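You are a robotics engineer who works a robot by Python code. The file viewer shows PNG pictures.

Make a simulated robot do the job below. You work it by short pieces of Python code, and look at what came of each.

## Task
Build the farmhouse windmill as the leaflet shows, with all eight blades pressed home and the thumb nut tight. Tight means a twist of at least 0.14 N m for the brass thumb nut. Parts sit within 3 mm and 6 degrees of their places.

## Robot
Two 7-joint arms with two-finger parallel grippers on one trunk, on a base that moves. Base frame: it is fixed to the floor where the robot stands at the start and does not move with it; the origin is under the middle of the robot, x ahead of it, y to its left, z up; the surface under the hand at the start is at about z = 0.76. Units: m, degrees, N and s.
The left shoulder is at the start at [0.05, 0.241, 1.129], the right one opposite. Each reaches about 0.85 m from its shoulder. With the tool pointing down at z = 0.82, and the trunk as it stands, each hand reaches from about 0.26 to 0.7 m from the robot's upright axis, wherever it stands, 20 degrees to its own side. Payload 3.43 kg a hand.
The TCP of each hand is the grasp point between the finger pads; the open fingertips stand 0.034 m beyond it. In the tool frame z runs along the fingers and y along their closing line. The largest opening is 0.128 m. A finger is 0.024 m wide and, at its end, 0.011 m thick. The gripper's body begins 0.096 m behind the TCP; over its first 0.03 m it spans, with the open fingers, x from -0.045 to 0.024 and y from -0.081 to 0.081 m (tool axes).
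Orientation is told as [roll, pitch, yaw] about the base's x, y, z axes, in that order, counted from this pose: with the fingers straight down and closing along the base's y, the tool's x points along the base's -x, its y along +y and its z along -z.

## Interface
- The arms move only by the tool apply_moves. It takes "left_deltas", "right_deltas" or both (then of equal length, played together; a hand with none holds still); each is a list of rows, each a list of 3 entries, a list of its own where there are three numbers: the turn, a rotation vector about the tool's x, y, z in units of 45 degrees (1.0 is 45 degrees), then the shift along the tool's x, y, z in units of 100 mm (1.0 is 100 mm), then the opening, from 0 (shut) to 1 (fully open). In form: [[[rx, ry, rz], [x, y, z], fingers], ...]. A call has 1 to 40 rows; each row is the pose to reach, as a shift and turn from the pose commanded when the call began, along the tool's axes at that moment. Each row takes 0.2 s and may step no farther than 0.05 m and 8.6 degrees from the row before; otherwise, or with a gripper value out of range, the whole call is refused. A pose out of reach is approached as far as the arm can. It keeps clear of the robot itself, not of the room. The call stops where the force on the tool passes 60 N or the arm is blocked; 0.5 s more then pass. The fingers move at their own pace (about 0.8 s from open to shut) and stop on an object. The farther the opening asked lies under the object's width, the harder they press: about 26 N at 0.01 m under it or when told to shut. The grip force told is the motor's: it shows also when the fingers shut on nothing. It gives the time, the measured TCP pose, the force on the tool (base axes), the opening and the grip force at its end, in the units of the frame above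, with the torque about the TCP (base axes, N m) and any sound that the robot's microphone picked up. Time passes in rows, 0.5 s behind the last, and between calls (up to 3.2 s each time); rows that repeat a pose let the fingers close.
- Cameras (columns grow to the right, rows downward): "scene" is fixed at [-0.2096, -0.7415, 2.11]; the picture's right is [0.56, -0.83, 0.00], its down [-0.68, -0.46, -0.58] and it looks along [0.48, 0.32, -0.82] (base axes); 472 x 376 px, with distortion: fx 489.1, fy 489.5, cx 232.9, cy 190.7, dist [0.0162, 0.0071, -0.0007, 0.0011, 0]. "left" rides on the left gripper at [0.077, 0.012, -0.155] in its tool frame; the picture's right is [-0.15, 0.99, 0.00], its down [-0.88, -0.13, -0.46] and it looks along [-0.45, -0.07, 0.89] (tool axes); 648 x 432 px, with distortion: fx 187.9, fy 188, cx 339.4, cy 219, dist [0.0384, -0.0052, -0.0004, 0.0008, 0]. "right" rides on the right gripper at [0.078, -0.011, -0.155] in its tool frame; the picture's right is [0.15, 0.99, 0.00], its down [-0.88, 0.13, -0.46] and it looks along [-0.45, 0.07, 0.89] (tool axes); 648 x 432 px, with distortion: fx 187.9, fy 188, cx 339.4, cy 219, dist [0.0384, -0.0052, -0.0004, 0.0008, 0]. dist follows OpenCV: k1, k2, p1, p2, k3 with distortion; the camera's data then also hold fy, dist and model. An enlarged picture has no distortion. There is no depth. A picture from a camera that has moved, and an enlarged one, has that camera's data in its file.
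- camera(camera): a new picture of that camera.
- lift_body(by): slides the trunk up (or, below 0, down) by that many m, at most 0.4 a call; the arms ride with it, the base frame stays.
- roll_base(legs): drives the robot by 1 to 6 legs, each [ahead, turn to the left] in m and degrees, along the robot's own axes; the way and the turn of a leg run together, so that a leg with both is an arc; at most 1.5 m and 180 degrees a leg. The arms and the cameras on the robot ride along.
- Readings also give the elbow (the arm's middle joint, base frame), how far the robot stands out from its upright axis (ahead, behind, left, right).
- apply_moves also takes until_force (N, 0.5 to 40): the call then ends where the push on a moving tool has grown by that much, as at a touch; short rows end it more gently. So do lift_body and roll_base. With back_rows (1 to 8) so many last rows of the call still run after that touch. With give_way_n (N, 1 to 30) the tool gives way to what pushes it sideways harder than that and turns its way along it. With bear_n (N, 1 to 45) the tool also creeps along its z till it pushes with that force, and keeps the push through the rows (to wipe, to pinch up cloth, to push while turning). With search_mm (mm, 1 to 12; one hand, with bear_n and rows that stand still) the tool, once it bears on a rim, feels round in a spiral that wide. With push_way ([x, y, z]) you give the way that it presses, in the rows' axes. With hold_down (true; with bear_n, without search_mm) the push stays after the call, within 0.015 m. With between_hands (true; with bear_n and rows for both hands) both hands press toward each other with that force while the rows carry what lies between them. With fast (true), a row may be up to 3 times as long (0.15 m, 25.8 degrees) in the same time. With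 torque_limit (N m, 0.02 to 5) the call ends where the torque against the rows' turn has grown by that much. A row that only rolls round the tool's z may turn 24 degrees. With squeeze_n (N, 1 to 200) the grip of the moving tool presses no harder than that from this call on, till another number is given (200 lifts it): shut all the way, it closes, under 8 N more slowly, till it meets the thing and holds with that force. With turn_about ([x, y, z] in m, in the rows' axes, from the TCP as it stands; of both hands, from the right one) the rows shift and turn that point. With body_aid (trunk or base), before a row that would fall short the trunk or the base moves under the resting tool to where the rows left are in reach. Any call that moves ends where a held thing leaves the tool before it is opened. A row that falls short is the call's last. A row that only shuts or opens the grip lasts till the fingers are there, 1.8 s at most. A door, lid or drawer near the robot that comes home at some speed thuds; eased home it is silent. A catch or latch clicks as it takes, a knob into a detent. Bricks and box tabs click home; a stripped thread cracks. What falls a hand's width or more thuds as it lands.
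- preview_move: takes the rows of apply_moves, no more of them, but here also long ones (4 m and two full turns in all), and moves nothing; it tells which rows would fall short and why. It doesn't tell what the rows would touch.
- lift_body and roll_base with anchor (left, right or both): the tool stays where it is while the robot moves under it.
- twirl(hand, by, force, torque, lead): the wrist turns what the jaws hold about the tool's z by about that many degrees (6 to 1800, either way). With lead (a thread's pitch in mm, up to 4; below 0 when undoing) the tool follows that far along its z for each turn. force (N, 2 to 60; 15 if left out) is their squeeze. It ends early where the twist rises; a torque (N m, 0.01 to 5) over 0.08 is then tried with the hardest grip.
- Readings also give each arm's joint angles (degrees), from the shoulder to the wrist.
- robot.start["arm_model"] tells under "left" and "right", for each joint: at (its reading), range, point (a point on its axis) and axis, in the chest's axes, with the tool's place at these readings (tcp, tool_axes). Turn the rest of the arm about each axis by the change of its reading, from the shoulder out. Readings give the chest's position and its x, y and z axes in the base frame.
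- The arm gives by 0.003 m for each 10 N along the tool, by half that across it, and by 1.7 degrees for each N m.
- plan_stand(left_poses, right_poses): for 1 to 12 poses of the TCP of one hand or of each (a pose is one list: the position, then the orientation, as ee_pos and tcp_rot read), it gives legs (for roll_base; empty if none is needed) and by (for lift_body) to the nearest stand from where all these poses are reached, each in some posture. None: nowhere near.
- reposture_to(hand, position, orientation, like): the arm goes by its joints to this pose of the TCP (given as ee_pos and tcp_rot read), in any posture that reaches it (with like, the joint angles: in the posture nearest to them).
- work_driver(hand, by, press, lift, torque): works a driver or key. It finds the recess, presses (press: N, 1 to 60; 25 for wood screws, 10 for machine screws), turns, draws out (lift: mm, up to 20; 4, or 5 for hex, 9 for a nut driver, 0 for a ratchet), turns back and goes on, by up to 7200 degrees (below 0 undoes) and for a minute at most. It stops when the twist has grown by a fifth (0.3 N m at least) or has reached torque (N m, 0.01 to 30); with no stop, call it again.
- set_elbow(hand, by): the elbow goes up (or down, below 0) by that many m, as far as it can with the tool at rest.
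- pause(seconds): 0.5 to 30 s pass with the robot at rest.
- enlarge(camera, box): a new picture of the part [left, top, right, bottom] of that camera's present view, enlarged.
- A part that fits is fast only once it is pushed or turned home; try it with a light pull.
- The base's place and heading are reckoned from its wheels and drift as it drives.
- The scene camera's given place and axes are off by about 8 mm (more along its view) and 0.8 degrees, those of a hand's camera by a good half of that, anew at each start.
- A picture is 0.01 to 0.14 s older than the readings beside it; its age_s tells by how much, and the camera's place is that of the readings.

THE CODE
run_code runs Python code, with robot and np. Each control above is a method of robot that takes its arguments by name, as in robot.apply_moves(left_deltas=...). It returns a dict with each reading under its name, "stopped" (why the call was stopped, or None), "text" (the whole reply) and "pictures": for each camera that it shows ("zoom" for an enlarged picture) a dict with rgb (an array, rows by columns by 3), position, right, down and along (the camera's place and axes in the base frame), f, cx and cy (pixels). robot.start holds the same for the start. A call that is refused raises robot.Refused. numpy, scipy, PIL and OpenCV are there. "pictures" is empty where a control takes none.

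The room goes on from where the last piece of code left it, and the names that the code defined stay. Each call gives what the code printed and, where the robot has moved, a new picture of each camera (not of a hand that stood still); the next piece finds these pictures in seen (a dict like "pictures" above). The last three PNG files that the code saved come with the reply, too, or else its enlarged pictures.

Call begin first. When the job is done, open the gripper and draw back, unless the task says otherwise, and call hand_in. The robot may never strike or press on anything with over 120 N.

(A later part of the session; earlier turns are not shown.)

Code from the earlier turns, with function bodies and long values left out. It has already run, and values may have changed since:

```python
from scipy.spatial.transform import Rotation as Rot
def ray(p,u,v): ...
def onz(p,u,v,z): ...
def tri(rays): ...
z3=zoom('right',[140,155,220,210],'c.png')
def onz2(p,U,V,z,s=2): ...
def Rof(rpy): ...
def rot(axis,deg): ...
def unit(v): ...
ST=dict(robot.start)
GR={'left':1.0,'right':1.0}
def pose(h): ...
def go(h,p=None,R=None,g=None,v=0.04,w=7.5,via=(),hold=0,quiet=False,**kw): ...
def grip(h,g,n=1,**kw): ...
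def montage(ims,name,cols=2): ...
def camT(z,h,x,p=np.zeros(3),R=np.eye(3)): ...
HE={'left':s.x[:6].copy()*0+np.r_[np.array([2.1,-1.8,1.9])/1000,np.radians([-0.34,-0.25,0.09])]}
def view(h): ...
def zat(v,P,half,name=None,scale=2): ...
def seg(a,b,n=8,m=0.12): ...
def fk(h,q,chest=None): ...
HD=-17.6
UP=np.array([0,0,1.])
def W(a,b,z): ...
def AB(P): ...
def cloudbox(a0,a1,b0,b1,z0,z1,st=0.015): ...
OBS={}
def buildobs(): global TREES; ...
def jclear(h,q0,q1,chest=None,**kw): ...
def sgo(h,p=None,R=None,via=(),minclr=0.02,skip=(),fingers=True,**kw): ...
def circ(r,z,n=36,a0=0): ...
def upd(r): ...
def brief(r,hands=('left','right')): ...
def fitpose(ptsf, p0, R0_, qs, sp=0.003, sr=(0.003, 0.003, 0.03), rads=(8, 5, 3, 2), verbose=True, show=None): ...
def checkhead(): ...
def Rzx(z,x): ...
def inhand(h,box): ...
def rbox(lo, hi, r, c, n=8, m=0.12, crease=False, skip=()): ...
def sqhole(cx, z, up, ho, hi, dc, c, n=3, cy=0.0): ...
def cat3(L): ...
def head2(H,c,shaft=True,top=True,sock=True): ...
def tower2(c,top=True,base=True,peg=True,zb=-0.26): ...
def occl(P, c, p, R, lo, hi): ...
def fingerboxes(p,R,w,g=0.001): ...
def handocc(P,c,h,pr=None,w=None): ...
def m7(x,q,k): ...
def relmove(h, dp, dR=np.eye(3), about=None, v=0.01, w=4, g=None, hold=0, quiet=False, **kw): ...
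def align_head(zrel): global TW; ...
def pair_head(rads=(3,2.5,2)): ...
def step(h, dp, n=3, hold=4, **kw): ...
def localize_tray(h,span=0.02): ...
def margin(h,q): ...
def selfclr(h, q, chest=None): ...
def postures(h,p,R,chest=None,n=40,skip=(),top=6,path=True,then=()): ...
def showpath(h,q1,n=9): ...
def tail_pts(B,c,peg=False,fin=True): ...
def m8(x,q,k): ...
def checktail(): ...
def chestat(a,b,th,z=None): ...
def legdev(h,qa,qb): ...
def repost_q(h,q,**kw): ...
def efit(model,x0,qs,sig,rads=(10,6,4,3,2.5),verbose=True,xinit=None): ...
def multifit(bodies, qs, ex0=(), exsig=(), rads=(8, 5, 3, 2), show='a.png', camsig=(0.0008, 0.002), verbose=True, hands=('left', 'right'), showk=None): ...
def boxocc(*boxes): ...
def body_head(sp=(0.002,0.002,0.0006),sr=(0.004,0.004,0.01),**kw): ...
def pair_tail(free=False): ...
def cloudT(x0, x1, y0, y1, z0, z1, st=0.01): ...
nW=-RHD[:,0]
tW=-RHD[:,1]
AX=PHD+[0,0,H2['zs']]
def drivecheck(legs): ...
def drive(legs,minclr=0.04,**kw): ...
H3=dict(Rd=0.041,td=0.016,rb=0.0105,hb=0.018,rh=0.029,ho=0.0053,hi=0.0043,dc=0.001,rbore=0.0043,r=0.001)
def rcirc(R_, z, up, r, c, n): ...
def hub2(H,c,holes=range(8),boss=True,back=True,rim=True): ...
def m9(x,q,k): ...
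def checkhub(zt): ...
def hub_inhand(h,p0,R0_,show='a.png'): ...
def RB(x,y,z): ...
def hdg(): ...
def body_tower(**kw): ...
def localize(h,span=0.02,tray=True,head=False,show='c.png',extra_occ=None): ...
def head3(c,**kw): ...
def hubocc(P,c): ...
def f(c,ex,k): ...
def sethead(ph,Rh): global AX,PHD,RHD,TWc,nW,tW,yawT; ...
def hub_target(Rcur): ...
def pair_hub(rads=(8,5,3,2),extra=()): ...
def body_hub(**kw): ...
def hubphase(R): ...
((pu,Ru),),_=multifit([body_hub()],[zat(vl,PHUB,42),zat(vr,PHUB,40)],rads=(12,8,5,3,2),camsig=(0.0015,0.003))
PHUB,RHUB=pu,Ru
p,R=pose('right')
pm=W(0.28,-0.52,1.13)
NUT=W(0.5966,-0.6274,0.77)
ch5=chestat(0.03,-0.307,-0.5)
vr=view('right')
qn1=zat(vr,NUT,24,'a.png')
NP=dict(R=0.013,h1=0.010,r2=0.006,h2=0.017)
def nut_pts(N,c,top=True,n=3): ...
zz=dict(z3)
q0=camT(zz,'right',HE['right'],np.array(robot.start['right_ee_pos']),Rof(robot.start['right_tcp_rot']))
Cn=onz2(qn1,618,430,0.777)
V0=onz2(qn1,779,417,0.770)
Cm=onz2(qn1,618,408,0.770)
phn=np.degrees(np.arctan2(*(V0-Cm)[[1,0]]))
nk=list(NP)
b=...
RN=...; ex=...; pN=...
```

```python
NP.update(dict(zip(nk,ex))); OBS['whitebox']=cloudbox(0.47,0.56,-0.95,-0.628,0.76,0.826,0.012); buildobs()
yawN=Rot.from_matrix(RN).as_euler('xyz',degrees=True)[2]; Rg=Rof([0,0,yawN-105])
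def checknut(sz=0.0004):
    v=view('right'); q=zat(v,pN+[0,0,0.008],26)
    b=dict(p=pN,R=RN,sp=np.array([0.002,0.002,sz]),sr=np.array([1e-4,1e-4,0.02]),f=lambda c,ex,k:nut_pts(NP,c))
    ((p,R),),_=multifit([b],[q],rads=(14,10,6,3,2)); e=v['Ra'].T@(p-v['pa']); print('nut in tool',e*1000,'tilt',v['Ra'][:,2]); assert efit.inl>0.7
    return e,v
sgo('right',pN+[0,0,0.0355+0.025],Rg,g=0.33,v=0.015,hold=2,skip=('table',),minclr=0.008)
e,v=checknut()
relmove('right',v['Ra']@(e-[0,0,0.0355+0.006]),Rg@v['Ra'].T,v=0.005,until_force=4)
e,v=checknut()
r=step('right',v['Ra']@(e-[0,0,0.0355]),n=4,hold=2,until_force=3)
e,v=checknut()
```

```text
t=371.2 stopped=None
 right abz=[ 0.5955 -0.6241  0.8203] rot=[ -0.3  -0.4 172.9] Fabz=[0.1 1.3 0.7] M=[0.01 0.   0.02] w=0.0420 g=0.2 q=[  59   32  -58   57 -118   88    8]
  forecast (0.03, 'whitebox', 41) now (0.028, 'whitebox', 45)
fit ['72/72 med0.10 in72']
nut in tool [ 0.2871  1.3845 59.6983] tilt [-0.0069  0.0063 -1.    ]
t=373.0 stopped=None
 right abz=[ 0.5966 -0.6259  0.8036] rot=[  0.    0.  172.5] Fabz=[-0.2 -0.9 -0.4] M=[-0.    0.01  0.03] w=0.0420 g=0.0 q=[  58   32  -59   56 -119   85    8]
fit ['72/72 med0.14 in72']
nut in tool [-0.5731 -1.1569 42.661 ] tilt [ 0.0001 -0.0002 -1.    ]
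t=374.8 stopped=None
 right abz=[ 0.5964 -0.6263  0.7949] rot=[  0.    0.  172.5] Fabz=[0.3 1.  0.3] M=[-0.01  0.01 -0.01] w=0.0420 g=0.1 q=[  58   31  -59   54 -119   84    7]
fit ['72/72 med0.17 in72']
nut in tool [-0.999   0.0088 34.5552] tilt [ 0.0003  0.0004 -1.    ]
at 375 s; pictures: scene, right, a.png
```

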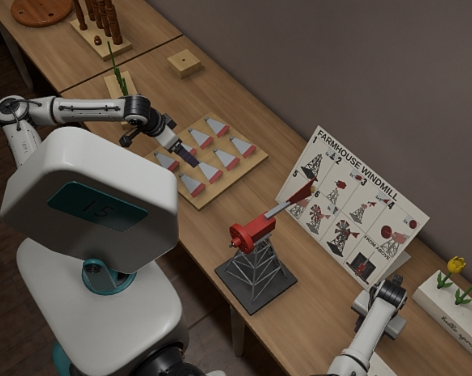

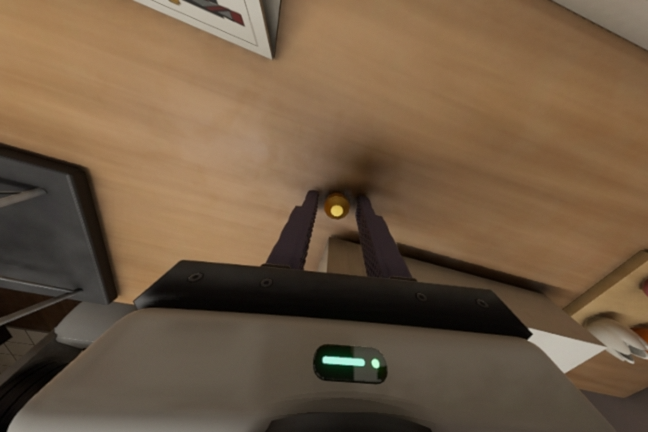

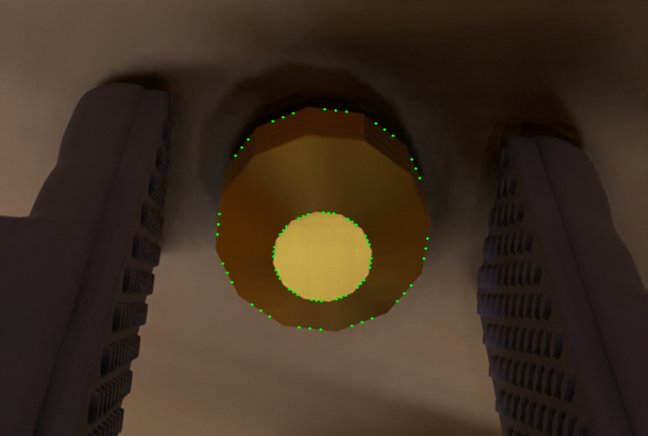

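```python
for i in range(4):
    if abs(e[0])<0.0003 and abs(e[2]-0.0353)<0.0007: break
    step('right',v['Ra']@(e-[0,0,0.0353]),n=2,hold=3); e,v=checknut()
grip('right',0.0,2); assert ST['right_gripper_width']>0.02
relmove('right',np.array([0,0,0.10]),v=0.02,hold=2)
v=view('right'); pNt=e.copy(); RNt=Rg.T@RN
b=dict(p=v['pa']+v['Ra']@pNt,R=v['Ra']@RNt,sp=np.array([0.001,0.001,0.0004]),sr=np.array([0.01,0.01,0.02]),f=lambda c,ex,k:nut_pts(NP,c))
((p,R),),_=multifit([b],[zat(v,b['p'],26)],rads=(8,5,3,2)); pNt=v['Ra'].T@(p-v['pa']); RNt=v['Ra'].T@R; print(pNt*1000,RNt[:,2])
```

```text
t=376.4 stopped=None
 right abz=[ 0.5963 -0.625   0.796 ] rot=[  0.    0.  172.5] Fabz=[0.1 0.2 0.6] M=[-0.02 -0.03  0.02] w=0.0420 g=0.1 q=[  58   31  -59   55 -119   84    8]
fit ['72/72 med0.19 in72']
nut in tool [ 0.5622  0.6454 34.9269] tilt [-0.0001 -0.0001 -1.    ]
t=378.0 stopped=None
 right abz=[ 0.5965 -0.6245  0.7954] rot=[  0.    0.  172.5] Fabz=[-0.  -0.3  0. ] M=[ 0.01 -0.03  0.01] w=0.0420 g=0.1 q=[  58   31  -59   55 -119   84    7]
fit ['72/72 med0.18 in72']
nut in tool [-0.1099  0.0106 34.7988] tilt [ 0.0001 -0.0016 -1.    ]
t=379.5 stopped=None
 right abz=[ 0.5963 -0.624   0.7954] rot=[  0.1   0.2 172.5] Fabz=[ 0.5  0.1 -0.2] M=[0.   0.02 0.02] w=0.0255 g=25.7 q=[  58   31  -59   55 -120   84    8]
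t=381.2 stopped=None
 right abz=[ 0.5967 -0.625   0.8951] rot=[  0.2   0.2 172.5] Fabz=[-0.5 -0.6 -1. ] M=[-0.   -0.02  0.  ] w=0.0255 g=25.9 q=[  65   36  -57   65 -116   96   12]
fit ['62/62 med0.13 in62']
[-0.0548  0.7626 34.7021] [-0.0003 -0.0032 -1.    ]
at 382 s; pictures: scene, right, a.png
```

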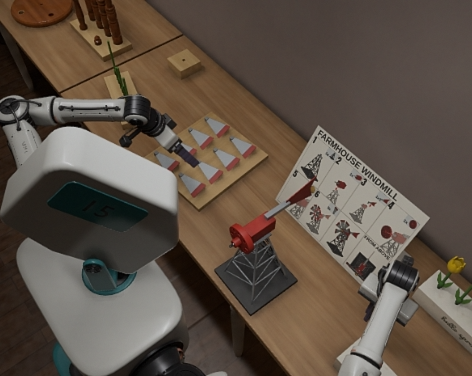

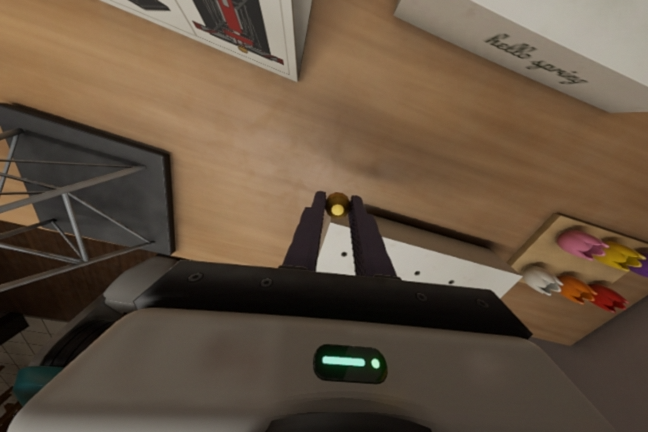

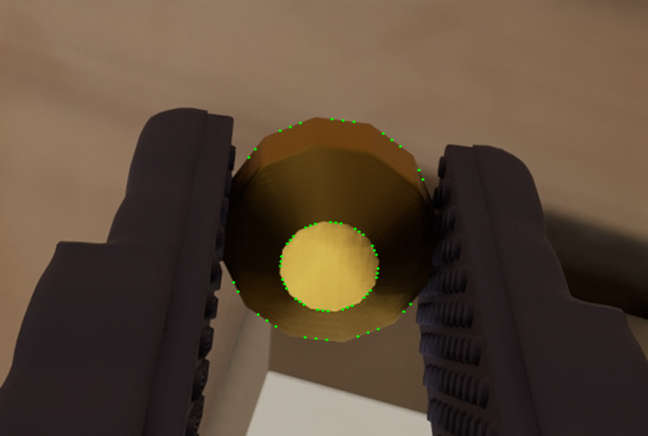

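```python
HE['right'][1]-=0.0007; pNt[1]=0.00005
sgo('right',W(0.50,-0.61,1.02),Rof([0,12,HD+185]),v=0.03,quiet=True)
drive([[-0.30,0]],minclr=0.05)
Rn_=Rzx(nW,UP)
sgo('right',W(0.27,-0.36,1.05),Rn_,via=[(W(0.26,-0.52,1.05),Rof([0,50,HD+182]))],v=0.03,hold=2,minclr=0.04)
Rl=Rzx(W(0.45,-0.88,0),-UP); pl=W(0.31,-0.15,1.085)
sgo('left',pl,Rl,via=[(W(0.25,-0.02,1.08),Rof([0,-60,HD-30]))],hold=2,v=0.035,minclr=0.04,g=1.0)
vl=view('left'); vr=view('right'); print(AB(vl['cam']['position']))
montage([zat(vl,AX-nW*0.06,42),zat(vr,AX-nW*0.06,42)],'a.png')
```

```text
drive: arms (0.157, 'whitebox', 45, 'right') body a range -0.56 0.201 end [-0.28  -0.307 -0.321]
t=385.7 stopped=None
 left abz=[0.1689 0.0588 1.0299] rot=[  0.1 -25.2 -17.2] Fabz=[-0.3 -0.1 -0.2] M=[ 0.01 -0.01 -0.01] w=0.1085 g=0.2 q=[ 124   83 -120  124   79  -73   42]
 right abz=[ 0.2007 -0.6123  1.0203] rot=[  0.1  11.8 167.2] Fabz=[-0.2  0.  -1. ] M=[ 0.01 -0.02  0.  ] w=0.0255 g=26.2 q=[  65   56  -50  108 -106  103   38]
base [ -0.3594  -0.2117 -17.7211] [-0.2786 -0.3104 -0.1211] [0.542, 0.28, 0.611, 0.563]
t=389.7 stopped=None
 right abz=[ 0.2695 -0.3575  1.0508] rot=[154.8  89.7 -42.5] Fabz=[ 0.1 -0.6 -1.2] M=[ 0.03 -0.01 -0.01] w=0.0255 g=26.2 q=[ 111   -5 -144  115 -164   99  149]
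  forecast (0.08, 'shaft', 44) now (0.076, 'shaft', 44)
t=393.1 stopped=None
 left abz=[ 0.3082 -0.15    1.0843] rot=[170.7 -89.8 108.7] Fabz=[ 0.7  0.1 -0.1] M=[ 0.03 -0.    0.  ] w=0.1273 g=0.1 q=[ 53  57 -60  89 165 -36 -95]
  forecast (0.11, 'hub', 45) now (0.113, 'hub', 45)
[ 0.2476 -0.0061  1.0023]
at 394 s; pictures: scene, right, left, a.png
```

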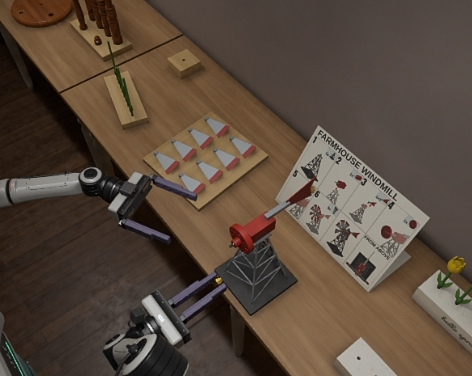

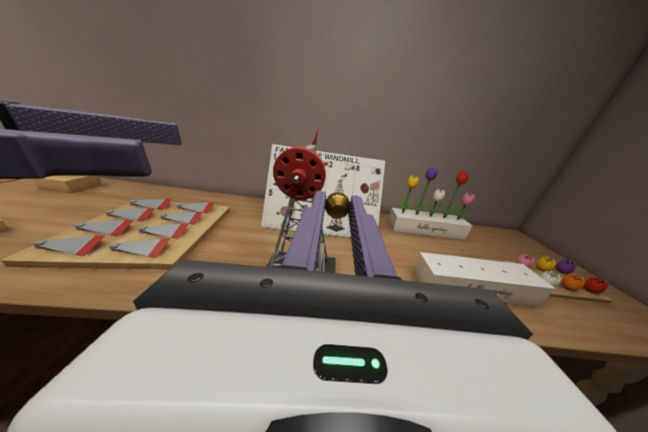

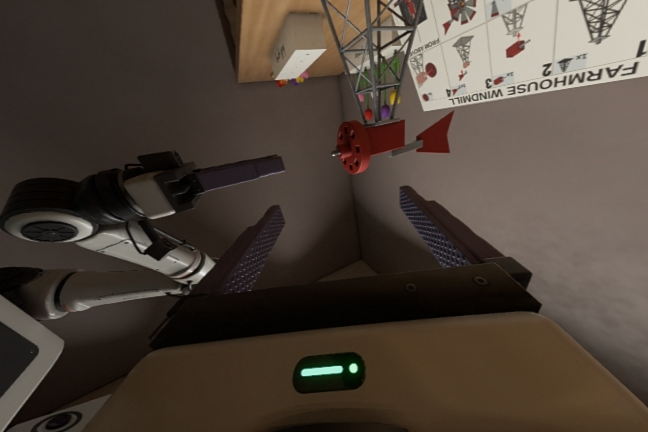

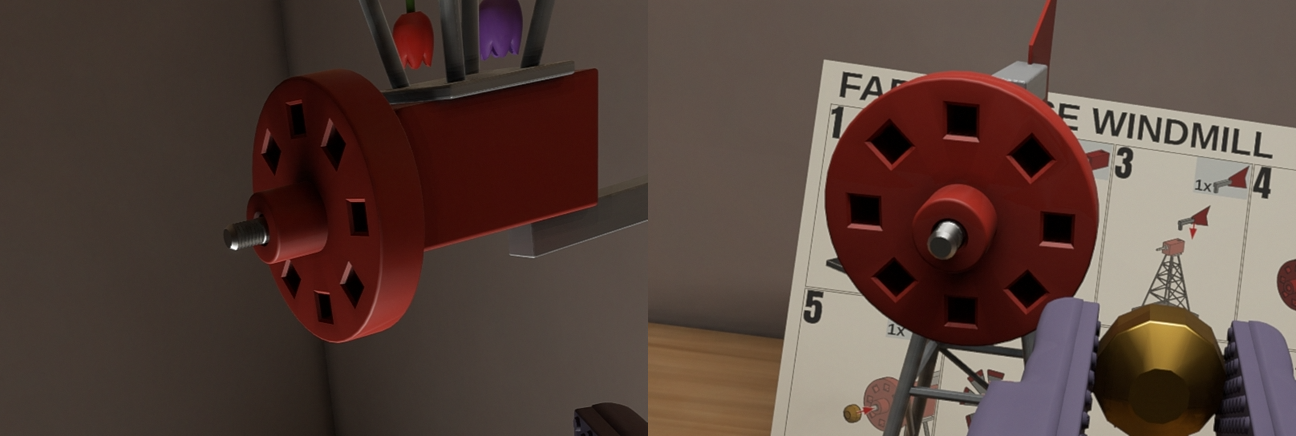

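```python
pfin=AX-nW*0.135
Q=postures('right',pfin,Rn_,n=25,top=5,path=False,skip=('shaft','hub'))
q0=np.array(ST['right_joint angles'],float)
seq=[[75,20,-90,100,-140,45,120],[65,30,-75,95,-100,0,60],[58,32,-75,100,-45,-35,-30],[54,28,-80,112,-30,-75,-88]]
qa=q0
for q in seq:
    p,R,pt_,_=fk('right',q); print(np.round(AB(p),2),np.round(AB(R[:,2]),2),legdev('right',qa,q),jclear('right',qa,q),selfclr('right',np.array(q,float))); qa=q
```

```text
[ 54  11 -78  94 -35 -77 -96] marg 34 (0.07, 'head', 44) self 0.08 elbow [ 0.02 -0.59  1.03] path None
[  91    4 -122   94   -2  -90  -58] marg 25 (0.07, 'head', 44) self 0.11 elbow [ 0.08 -0.56  1.2 ] path None
[ 52  10 -76  94 144  76  83] marg 20 (0.07, 'head', 44) self 0.08 elbow [ 0.01 -0.59  1.02] path None
[ 34   2 -55  94 131  62  67] marg 25 (0.07, 'head', 44) self 0.02 elbow [-0.05 -0.55  0.96] path None
[  14  -20  -29   94  -62  -37 -135] marg 3 (0.07, 'head', 44) self -0.06 elbow [-0.14 -0.44  0.93] path None
[ 0.25 -0.21  0.97] [ 0.52  0.6  -0.61] (np.float64(0.055901100203120266), np.float64(0.033106702312309055)) (0.068, 'shaft', 44) 0.12775924415042342
[ 0.3  -0.23  1.12] [0.48 0.87 0.06] (np.float64(0.034339169365988374), np.float64(0.0)) (0.062, 'shaft', 39) 0.14056269193652682
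[ 0.35 -0.32  1.11] [0.85 0.49 0.2 ] (np.float64(0.03006108598435263), np.float64(0.0)) (-0.004, 'hub', 45) 0.13893404287344566
[ 0.3  -0.37  1.05] [ 1.    0.08 -0.02] (np.float64(0.0033722249338420454), np.float64(0.0)) (0.001, 'hub', 45) 0.12482362804059347
at 394 s; pictures: none, as the robot has not moved
```

```python
seq=[[75,30,-95,128,-140,50,120],[50,42,-68,130,-95,0,50],[45,48,-62,132,-50,-35,-35],[48,48,-66,130,-40,-68,-90]]
qa=q0; ok=True
for q in seq:
    p,R,pt_,_=fk('right',q); c=jclear('right',qa,q,w=0.026); ok&=c[0]>0.06; print(np.round(AB(p),2),np.round(AB(R[:,2]),2),legdev('right',qa,q),c,selfclr('right',np.array(q,float))); qa=q
if ok:
    for q in seq: repost_q('right',q,minclr=0.05,w=0.026)
```

```text
[ 0.08 -0.23  0.96] [ 0.31  0.68 -0.67] (np.float64(0.0782877660230286), np.float64(0.04665981049724088)) (0.076, 'shaft', 44) 0.10112132430093795
[ 0.08 -0.23  1.17] [0.19 0.96 0.22] (np.float64(0.0604022906829681), np.float64(0.0)) (0.244, 'shaft', 26) 0.1180392123284455
[ 0.2  -0.36  1.21] [0.72 0.57 0.4 ] (np.float64(0.028334119780336935), np.float64(0.0)) (0.205, 'shaft', 45) 0.12099362747436998
[ 0.27 -0.48  1.17] [0.96 0.06 0.28] (np.float64(0.010211768879019215), np.float64(0.0)) (0.192, 'hub', 44) 0.12661770899686997
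repost q [  75.   30.  -95.  128. -140.   50.  120.] err 0.0000 clear (0.076, 'shaft', 44)
Traceback (most recent call last):
  File "code111", line 7, in <module>
    for q in seq: repost_q('right',q,minclr=0.05,w=0.026)
                  ~~~~~~~~^^^^^^^^^^^^^^^^^^^^^^^^^^^^^^^
  File "code71", line 7, in repost_q
    p,R,_,_=fk(h,q); return repost(h,p,R,q,**kw)
                            ~~~~~~^^^^^^^^^^^^^^
  File "code40", line 44, in repost
    r=upd(robot.reposture_to(hand=h,position=[float(a) for a in DR[0].T@(np.array(p)-DR[1])],orientation=[float(a) for a in rpyof(DR[0].T@R)],like=[float(a) for a in q1])); brief(r,(h,)); return r
          ~~~~~~~~~~~~~~~~~~^^^^^^^^^^^^^^^^^^^^^^^^^^^^^^^^^^^^^^^^^^^^^^^^^^^^^^^^^^^^^^^^^^^^^^^^^^^^^^^^^^^^^^^^^^^^^^^^^^^^^^^^^^^^^^^^^^^^^^^^^^^^^^^^^^^^^^^^^^^^^^
Refused: it found no way there; nothing moved
at 394 s; pictures: scene
```

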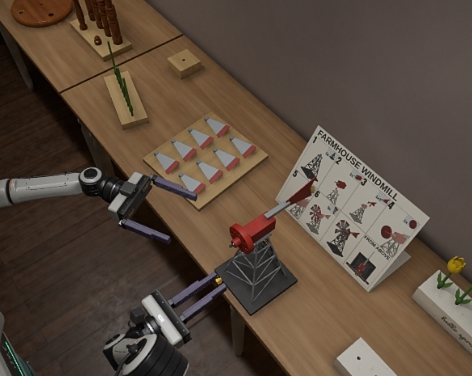

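```python
pm=W(0.14,-0.33,1.13); Rm=Rzx(W(0.35,0.9,-0.1),UP)
sgo('right',pm,Rm,via=[(W(0.20,-0.44,1.06),Rof([0,50,HD+215]))],v=0.03,minclr=0.05)
r=upd(robot.set_elbow(hand='right',by=-0.12)); brief(r,('right',)); print(AB(ST['right_elbow']))
```

```text
Traceback (most recent call last):
  File "code112", line 3, in <module>
    sgo('right',pm,Rm,via=[(W(0.20,-0.44,1.06),Rof([0,50,HD+215]))],v=0.03,minclr=0.05)
    ~~~^^^^^^^^^^^^^^^^^^^^^^^^^^^^^^^^^^^^^^^^^^^^^^^^^^^^^^^^^^^^^^^^^^^^^^^^^^^^^^^^
  File "code28", line 18, in sgo
    if not t.startswith('every row'): raise Exception(t)
                                      ^^^^^^^^^^^^^^^^^^
Exception: right hand would fall short: row 2, 3, 4, 5, 6, 7, 8, 9, 10, 11, 12, 13 (row 2: joint 3, 5 at its end (1 is at the shoulder); short by 0.017 m and 8.0 degrees; another posture of the arm reaches the last pose; with body_aid the robot looks for a place from which the rows are in reach)
at 394 s; pictures: scene
```

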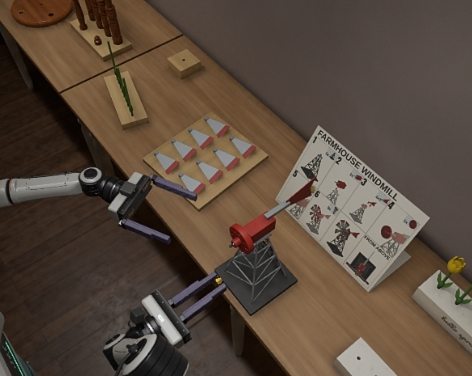

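```python
def jwps(h,q1,n=None):
    q0=np.array(ST[h+'_joint angles'],float); q1=np.array(q1,float); n=n or max(2,int(np.abs(q1-q0).max()/12))
    p0,R0_=pose(h); pf,Rf=fk(h,q0)[:2]; out=[]
    for i in range(1,n+1):
        p,R=fk(h,q0+(q1-q0)*i/n)[:2]; out.append((p+p0-pf,R@Rf.T@R0_))
    return out
def jgo(h,q1,**kw):
    w=jwps(h,q1); return sgo(h,w[-1][0],w[-1][1],via=w[:-1],**kw)
for q in ([100,15,-125,118,-135,90,140],[80,35,-100,125,-115,55,110]):
    print(jclear('right',ST['right_joint angles'],q,w=0.026),np.round(AB(fk('right',q)[0]),2))
    jgo('right',q,minclr=0.04,v=0.035)
```

```text
(0.076, 'shaft', 44) [ 0.2  -0.44  0.93]
t=396.9 stopped=None
 right abz=[ 0.2036 -0.4393  0.9274] rot=[ -4.5  48.6 133.8] Fabz=[ 0.5  0.2 -0.1] M=[ 0.02 -0.01  0.03] w=0.0255 g=26.2 q=[ 103   14 -128  118 -134   87  143]
  forecast (0.086, 'shaft', 44) now (0.185, 'table', 44)
(0.184, 'table', 44) [ 0.07 -0.31  0.9 ]
t=399.1 stopped=None
 right abz=[ 0.0686 -0.3067  0.905 ] rot=[-28.    0.1 147.4] Fabz=[-0.3  0.  -1.1] M=[ 0.    0.03 -0.01] w=0.0255 g=26.6 q=[  95   30 -115  125 -113   44  118]
  forecast (0.19, 'table', 44) now (0.233, 'shaft', 26)
at 399 s; pictures: scene, right, left
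```

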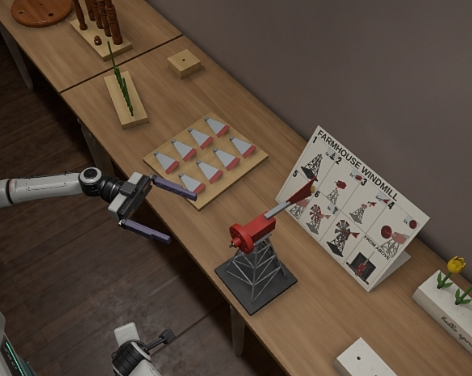

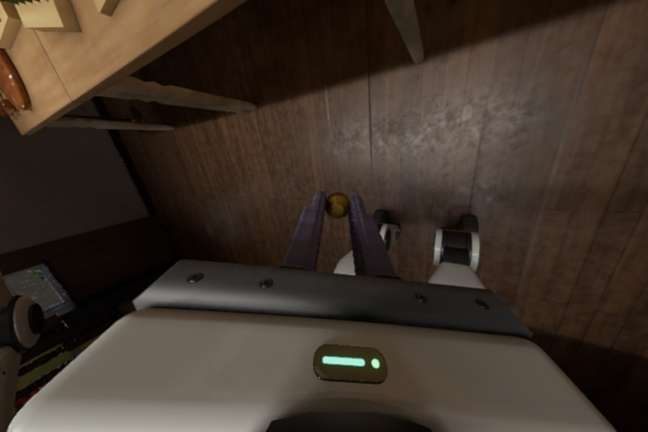

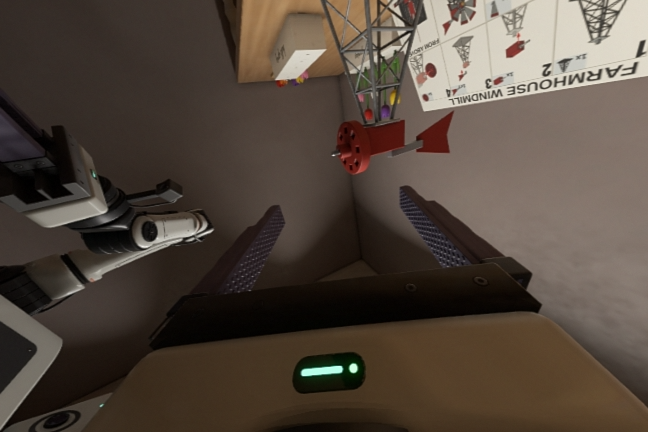

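```python
q=[80,32,-100,120,-105,-30,100]
print(jclear('right',ST['right_joint angles'],q,w=0.026),np.round(AB(fk('right',q)[0]),2))
jgo('right',q,minclr=0.04,v=0.035)
```

```text
(0.22, 'shaft', 26) [ 0.06 -0.19  1.19]
t=402.6 stopped=None
 right abz=[ 0.0608 -0.1875  1.1865] rot=[-111.8   -9.4  165.7] Fabz=[-0.   0.4 -0.9] M=[-0.02 -0.01  0.03] w=0.0255 g=26.2 q=[  79   32  -99  120 -106  -30  100]
  forecast (0.219, 'shaft', 26) now (0.219, 'shaft', 26)
at 403 s; pictures: scene, right, left
```

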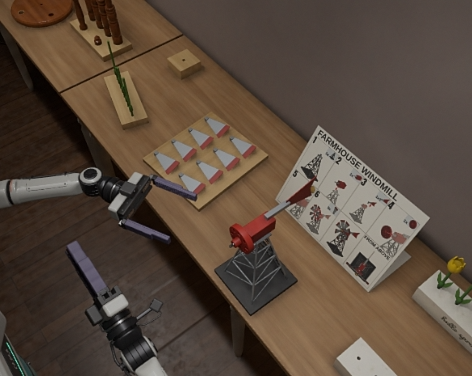

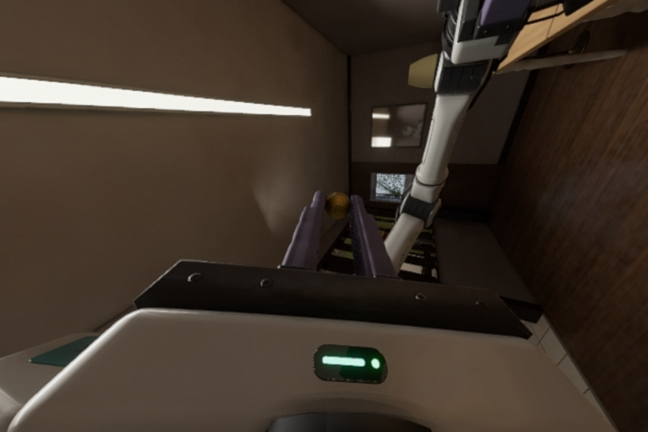

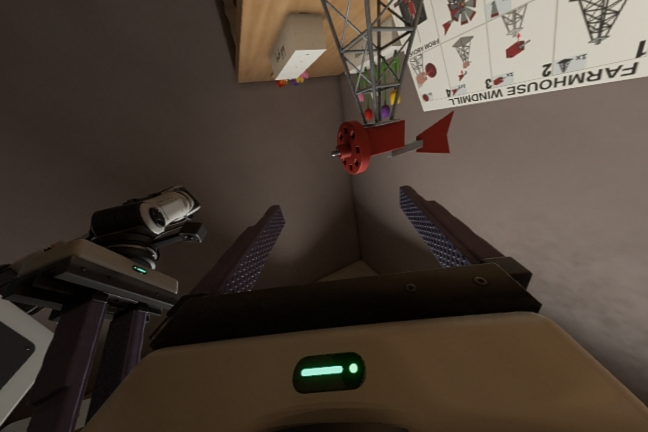

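```python
jgo('right',[62,35,-85,122,-45,-55,-10],minclr=0.04,v=0.035)
sgo('right',AX-nW*0.165,Rn_,v=0.03,hold=2,minclr=0.025)
def shaft_pts(c,L=0.0315):
    # in the hub's frame: the threaded stub in front of the boss
    P,T=circ(0.0028,L,10); d=unit(c-[0,0,L]); U=(P[:,:2]@d[:2])<-0.001*np.linalg.norm(d[:2]) if d[2]<0.8 else np.ones(10,bool)
    return P,T,U
def nutocc(P,c):
    d=c-P; o=np.zeros(len(P),bool)
    for z,r in ((0,0.0142),(0.005,0.0142),(0.0102,0.0142),(0.0165,0.007)):
        t=(z-P[:,2])/d[:,2]; X=P+d*t[:,None]; o|=(t>1e-4)&(t<1)&(np.hypot(X[:,0],X[:,1])<r)
    return o
def hub3(c,**kw):
    A=hub2(H3,c,**kw); U=A[2].copy(); U[-34:-20]=False
    return A[0],A[1],U
def pair_nut(rads=(8,5,3,2),sp=0.0015):
    global PHUB,RHUB
    vr=view('right'); vl=view('left'); pn=vr['pa']+vr['Ra']@pNt
    qs=[zat(vr,PHUB-nW*0.02,52),zat(vl,PHUB-nW*0.005,40)]
    hb=body_hub(sp=sp,sr=np.array([0.015,0.015,0.05]),f=lambda c,ex,k:hub3(c,holes=range(8) if unit(c)[2]>0.3 else ()))
    nb=dict(p=pn,R=vr['Ra']@RNt,sp=0.00015,sr=0.003,f=lambda c,ex,k:(lambda A:(A[0],A[1],A[2]&(k==0)))(nut_pts(NP,c)),occ=nutocc)
    ((pu,Ru),(pn,Rn)),_=multifit([hb,nb],qs,rads=rads,camsig=(0.0015,0.003))
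    PHUB,RHUB=pu,Ru; tip=pu+Ru[:,2]*0.0305; F=Rzx(UP,-Ru[:,2]); F=np.c_[-Ru[:,2],np.cross(UP,-Ru[:,2]),UP]
    print('nut rel tip (n,t,up) mm',F.T@(pn-tip)*1000,'tool axis vs shaft',np.degrees(F.T@(vr['Ra'][:,2]+Ru[:,2]))[1:],'hub',AB(pu),AB(Ru[:,2]),'phase',hubphase(Ru),'cam',multifit.x[12:]*1000)
    return tip,pn,Ru,vr
tip,pn,Ru,vr=pair_nut(rads=(20,14,8,5,3,2),sp=0.004)
```

```text
t=406.6 stopped=None
 right abz=[ 0.2402 -0.3008  1.1532] rot=[-108.1   19.    97.5] Fabz=[0.6 0.2 0.3] M=[-0.01  0.03  0.03] w=0.0255 g=26.0 q=[ 66  35 -90 122 -44 -58  -8]
  forecast (0.128, 'shaft', 45) now (0.128, 'shaft', 45)
t=409.3 stopped=None
 right abz=[ 0.307  -0.2981  1.0466] rot=[-106.5   89.6   56.3] Fabz=[ 0.3  0.2 -1.5] M=[0.03 0.05 0.02] w=0.0255 g=26.0 q=[  78   10 -106  100  -14  -93  -74]
  forecast (0.03, 'shaft', 44) now (0.031, 'shaft', 45)
fit ['151/153 med0.26 in138', '134/135 med0.13 in132']
nut rel tip (n,t,up) mm [-36.1963   0.418   -0.0432] tool axis vs shaft [0.4067 0.3061] hub [ 0.4086 -0.2975  1.0469] [-1.     -0.0009  0.004 ] phase -132.38569725937424 cam [-1.3765 -0.1791  0.1857 -0.8118 -1.75   -1.391 ]
at 410 s; pictures: scene, right, a.png
```

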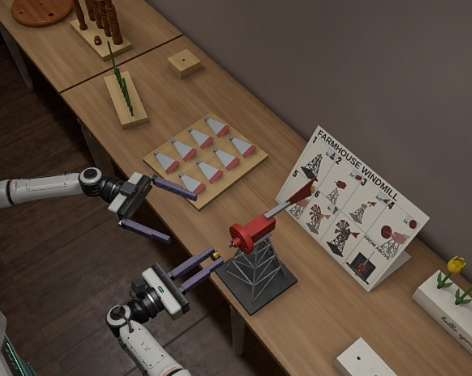

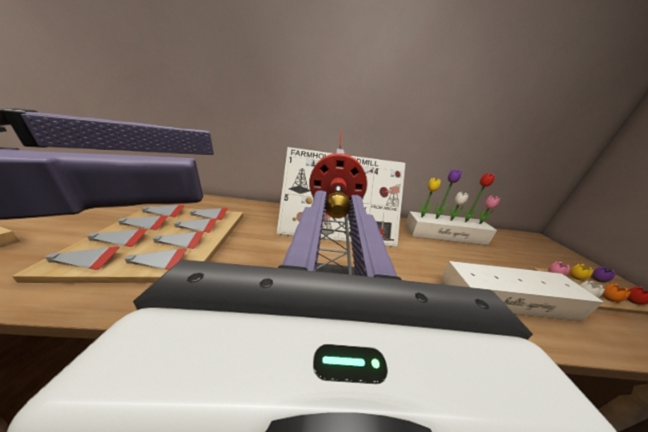

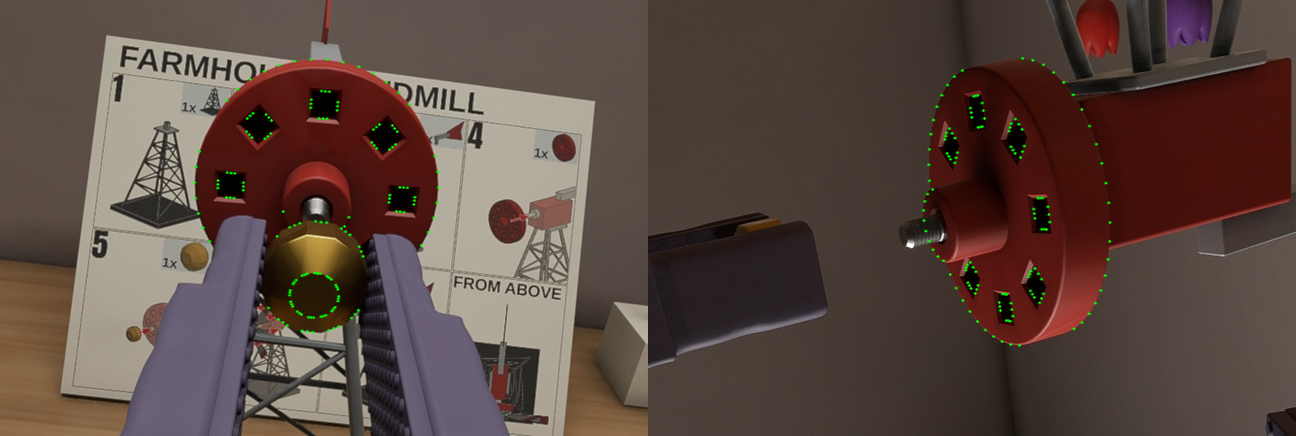

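```python
ax=-Ru[:,2]; zt=vr['Ra'][:,2]; dR=Rot.from_rotvec(np.cross(zt,ax)).as_matrix()
relmove('right',tip+UP*0.00025-ax*0.004-pn,dR,about=pn,v=0.005,hold=2)
tip,pn,Ru,vr=pair_nut()
for i in range(3):
    d_=tip+UP*0.00025-pn; d_-=ax*(d_@ax)
    if np.linalg.norm(d_)<0.0004: break
    step('right',d_,n=2,hold=3); tip,pn,Ru,vr=pair_nut()
r=step('right',vr['Ra'][:,2]*0.011,n=11,hold=2,until_force=3)
tip,pn,Ru,vr=pair_nut()
```

```text
t=412.2 stopped=None
 right abz=[ 0.3391 -0.2974  1.0473] rot=[-98.2  89.5  64.2] Fabz=[ 0.   0.3 -1.1] M=[0.   0.03 0.01] w=0.0255 g=26.4 q=[  79    9 -106   94  -13  -88  -73]
fit ['146/149 med0.34 in135', '134/135 med0.14 in132']
nut rel tip (n,t,up) mm [-4.1837  0.069  -0.2436] tool axis vs shaft [-0.171   0.3388] hub [ 0.4078 -0.2973  1.0475] [-1.     -0.0015  0.0039] phase -132.39481597356442 cam [-0.6102 -0.6428 -0.5281  0.0726 -0.987  -1.21  ]
t=414.3 stopped=None
 right abz=[ 0.3383 -0.2984  1.0468] rot=[-100.    89.5   62.5] Fabz=[ 0.6  0.4 -0.1] M=[-0.02  0.01  0.  ] w=0.0255 g=25.4 q=[  79    9 -106   94  -13  -88  -73]
fit ['147/149 med0.29 in135', '134/135 med0.15 in132']
nut rel tip (n,t,up) mm [-4.0104  0.0169  0.5741] tool axis vs shaft [-0.1635  0.2772] hub [ 0.4079 -0.2984  1.047 ] [-1.      0.      0.0028] phase -132.43742387506848 cam [-0.9053  0.4332  0.0279 -0.5556 -0.5115 -1.013 ]
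t=418.1 stopped=stopped in row 11 (right hand): the force on the tool changed by as much as was asked; the commanded pose now lies on the row's line, as far along as the tool got
 right abz=[ 0.348  -0.299   1.0466] rot=[-101.1   89.6   61.3] Fabz=[-1.4 -0.1 -1.1] M=[0.   0.   0.02] w=0.0255 g=26.0 q=[  79    9 -106   92  -13  -86  -73]
  | stopped in row 11 (right hand): the force on the tool changed by as much as was asked; the commanded pose now lies on the row's line, as far along as the tool got
fit ['143/145 med0.31 in134', '123/124 med0.13 in122']
nut rel tip (n,t,up) mm [ 4.0017 -0.2218 -0.3783] tool axis vs shaft [0.0469 0.4905] hub [ 0.4088 -0.2983  1.047 ] [-1.      0.0033  0.0067] phase -133.7901654277789 cam [-1.446   0.5064  0.1951 -0.4565 -2.0502 -2.0136]
at 419 s; pictures: scene, right, left, a.png
```

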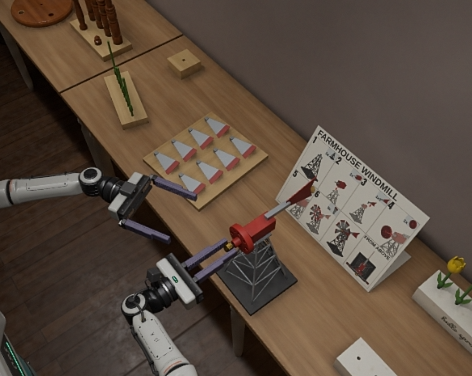

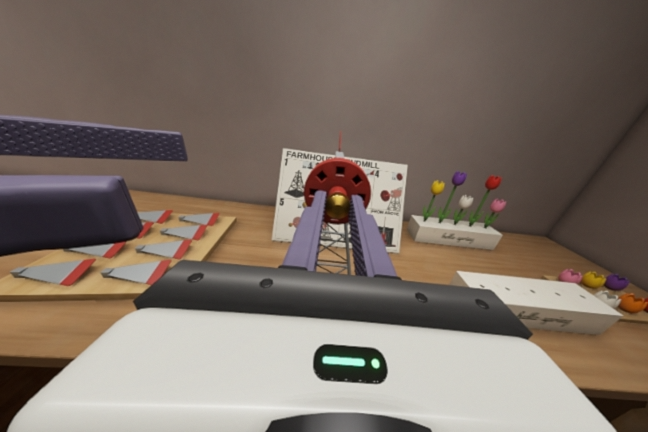

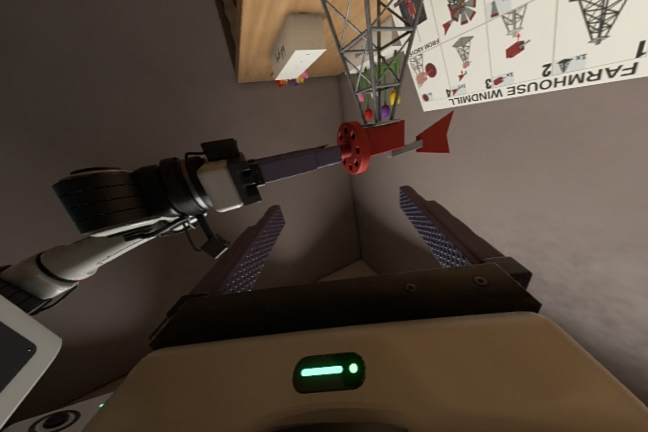

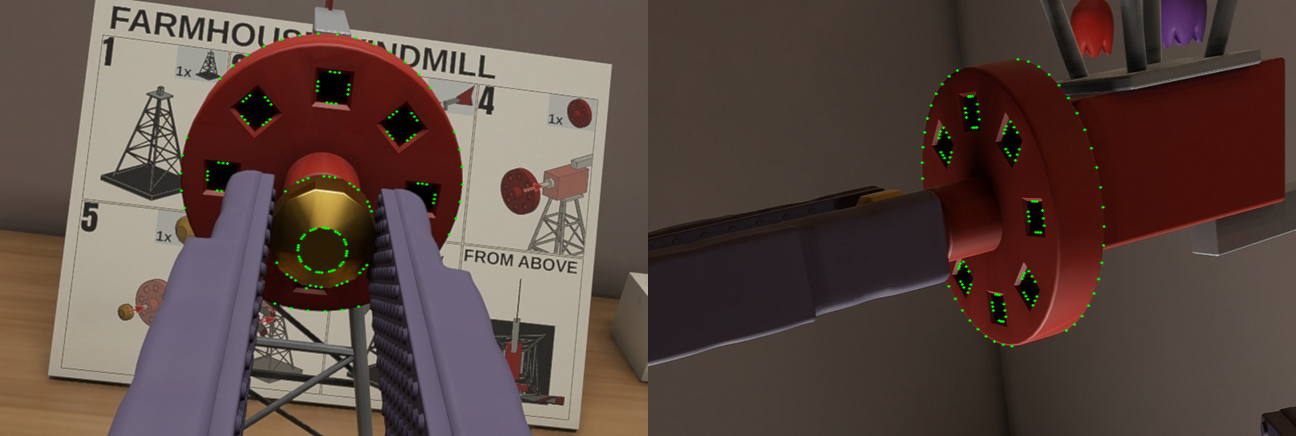

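```python
p,R=pose('left'); go('left',p-R[:,2]*0.05+nW*0.03,v=0.02,quiet=True)
def roll(h,deg,per=12,lead=0,hold=2,**kw):
    n=int(np.ceil(abs(deg)/per)); rows=[[[0,0,deg*(i+1)/n/45],[0,0,lead*deg*(i+1)/n/360/100],GR[h]] for i in range(n)]; rows+=[rows[-1]]*hold
    r=upd(robot.apply_moves(**{h+'_deltas':rows},**kw)); brief(r,(h,)); return r
r=roll('right',-60,bear_n=3,torque_limit=0.12); print(r['text'].split('\n')[-6:])
r=roll('right',280,bear_n=3,torque_limit=0.12)
```

```text
t=421.2 stopped=stopped in row 2 (right hand): the torque grew by the amount asked; the commanded pose is now the measured one
 right abz=[ 0.347  -0.2986  1.048 ] rot=[  88.4   83.4 -109. ] Fabz=[ 0.3  0.1 -0.2] M=[-0.02  0.09  0.02] w=0.0259 g=26.2 q=[  80    9 -107   92  -12  -86  -79]
  | stopped in row 2 (right hand): the torque grew by the amount asked; the commanded pose is now the measured one
['trunk travel left (down, up): [-0.374, 0.027]', 'robot x, y, heading: [-0.3381, -0.2303, -16.2]', 'stands out: [0.675, 0.28, 0.559, 0.328]', 'chest position: [-0.3384, -0.2315, 1.2034]', 'chest axes: [[0.9596, -0.2813, 0.0001], [0.2813, 0.9596, 0.0002], [-0.0001, -0.0001, 1.0]]', 'stopped in row 2 (right hand): the torque grew by the amount asked; the commanded pose is now the measured one']
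t=426.7 stopped=stopped in row 25 (right hand): the arm was blocked (upper arm on the robot's body); the commanded pose is now the measured one
 right abz=[ 0.3477 -0.3007  1.0502] rot=[  89.6   -9.7 -107.7] Fabz=[-7.5  1.5 -4.1] M=[0.02 0.15 0.08] w=0.0259 g=26.5 q=[ 21 -14 -35  92 -57 -45 130]
  | the right forearm leant on something, up to 43 N
  | hardest press of base, trunk or arm so far: 42 N
  | stops so far: 1
  | stopped in row 25 (right hand): the arm was blocked (upper arm on the robot's body); the commanded pose is now the measured one
at 427 s; hardest press of base, trunk or arm so far: 42 N; pictures: scene, right, left
```

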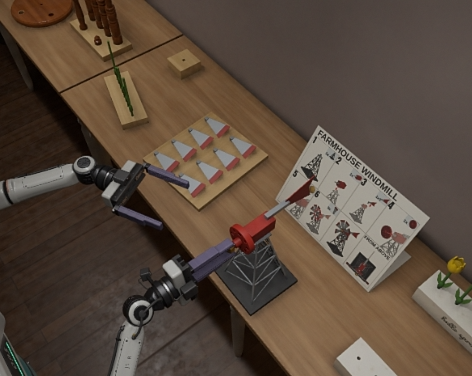

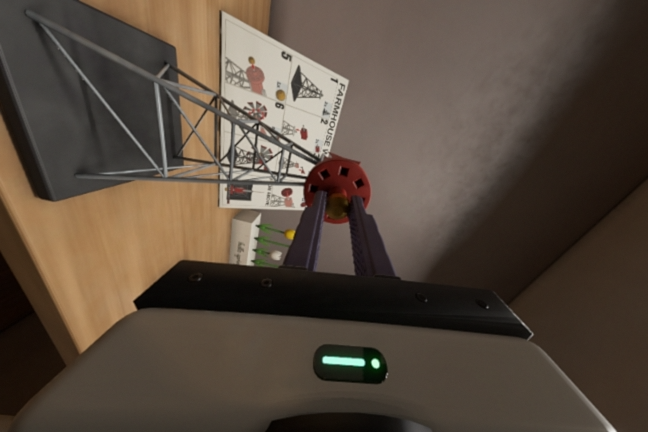

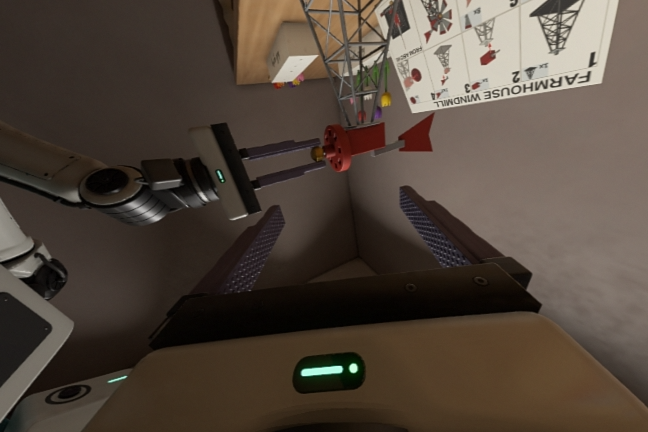

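```python
print(AB(ST['right_elbow']))
r=upd(robot.set_elbow(hand='right',by=0.05)); brief(r,('right',)); print(AB(ST['right_elbow']))
r=upd(robot.pause(seconds=1)); brief(r,('right',))
vl=view('left'); zat(vl,PHUB-nW*0.0,30,'a.png');
```

```text
[-0.1048 -0.4695  0.9305]
t=428.0 stopped=None
 right abz=[ 0.3492 -0.2997  1.0477] rot=[  90.    -9.4 -107.6] Fabz=[-2.  -0.2 -2.1] M=[ 0.    0.06 -0.02] w=0.0259 g=25.9 q=[ 41   5 -61  92 -43 -67 152]
  | the right forearm leant on something, up to 42 N
  | hardest press of base, trunk or arm so far: 42 N
  | stops so far: 1
[-0.019  -0.5631  0.9773]
t=429.1 stopped=None
 right abz=[ 0.3492 -0.2997  1.0481] rot=[  89.8   -9.4 -107.5] Fabz=[-2.   0.1 -1.9] M=[0.05 0.1  0.03] w=0.0259 g=25.7 q=[ 41   5 -61  92 -43 -67 152]
  | hardest press of base, trunk or arm so far: 42 N
  | stops so far: 1
at 430 s; hardest press of base, trunk or arm so far: 42 N; pictures: scene, left, a.png
```

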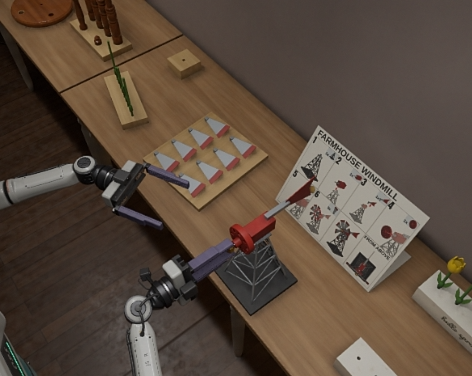

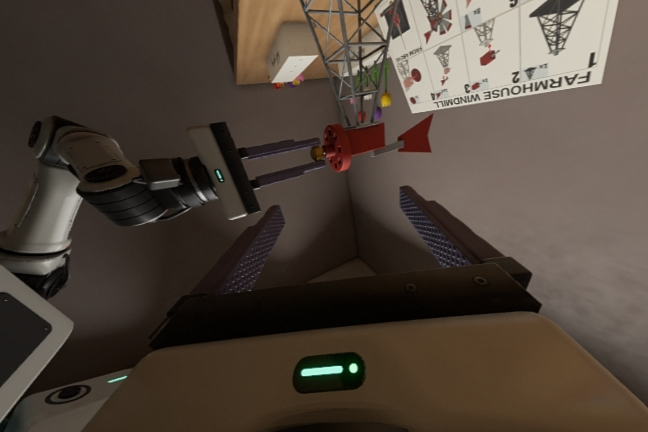

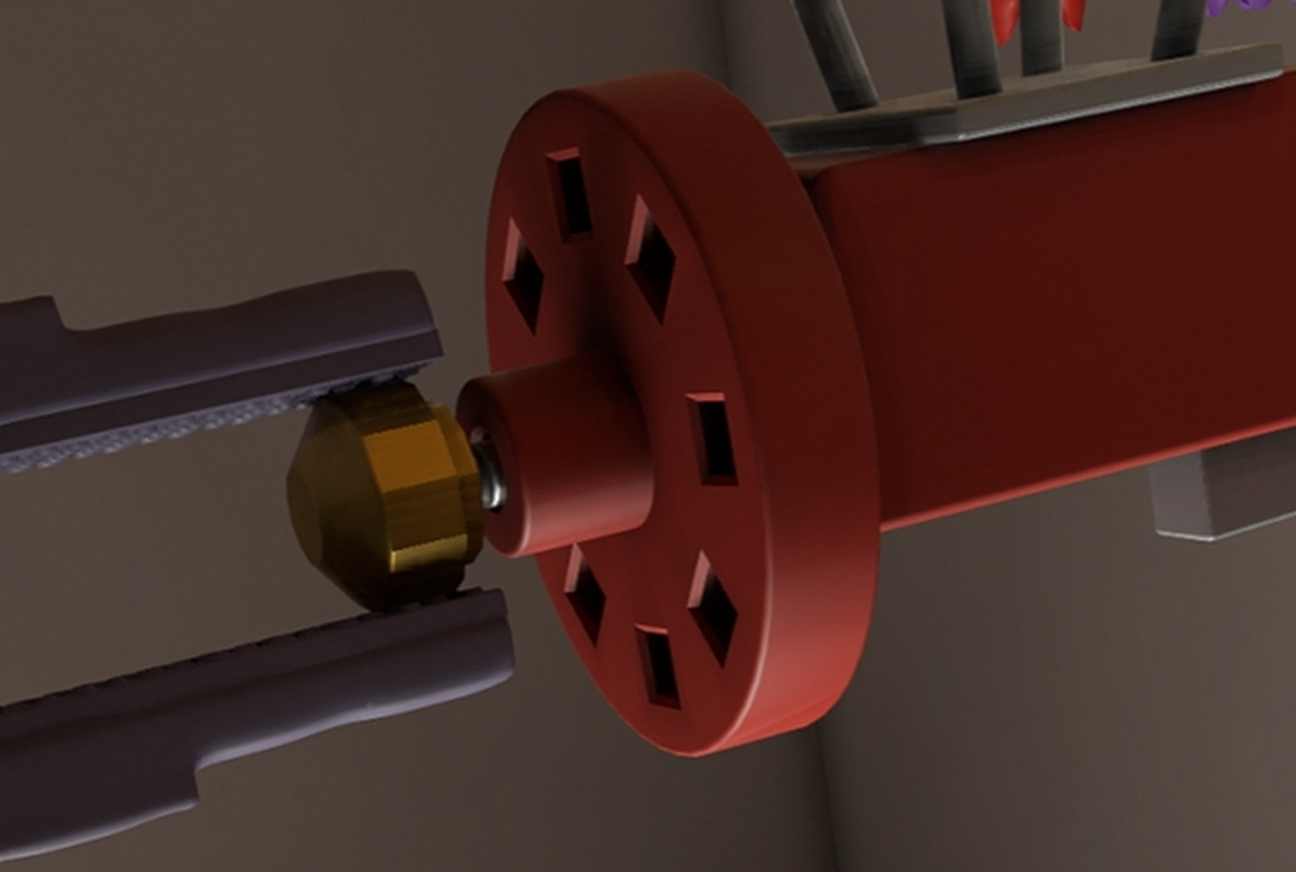

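```python
zt=pose('right')[1][:,2]
step('right',-zt*0.002,n=2,hold=5); step('right',-zt*0.002,n=2,hold=5); step('right',-zt*0.0015,n=2,hold=5)
vl=view('left'); zat(vl,PHUB-nW*0.015,24,'a.png',1);
```

```text
t=431.3 stopped=None
 right abz=[ 0.3491 -0.3002  1.0477] rot=[  89.9   -9.4 -107.5] Fabz=[ 3.3  1.3 -2.4] M=[-0.03  0.08  0.09] w=0.0259 g=26.1 q=[ 41   5 -61  92 -43 -67 152]
  | hardest press of base, trunk or arm so far: 42 N
  | stops so far: 1
t=432.8 stopped=None
 right abz=[ 0.3479 -0.3014  1.0478] rot=[  90.    -9.4 -107.6] Fabz=[ 7.6  1.1 -2.2] M=[0.02 0.02 0.08] w=0.0259 g=26.3 q=[ 41   5 -61  92 -43 -67 152]
  | hardest press of base, trunk or arm so far: 42 N
  | stops so far: 1
t=434.3 stopped=None
 right abz=[ 0.3479 -0.3013  1.0477] rot=[  90.    -9.4 -107.6] Fabz=[ 7.9  1.5 -1.9] M=[ 0.02 -0.04  0.08] w=0.0259 g=26.1 q=[ 41   5 -61  92 -44 -67 152]
  | hardest press of base, trunk or arm so far: 42 N
  | stops so far: 1
at 435 s; hardest press of base, trunk or arm so far: 42 N; pictures: scene, left, a.png
```

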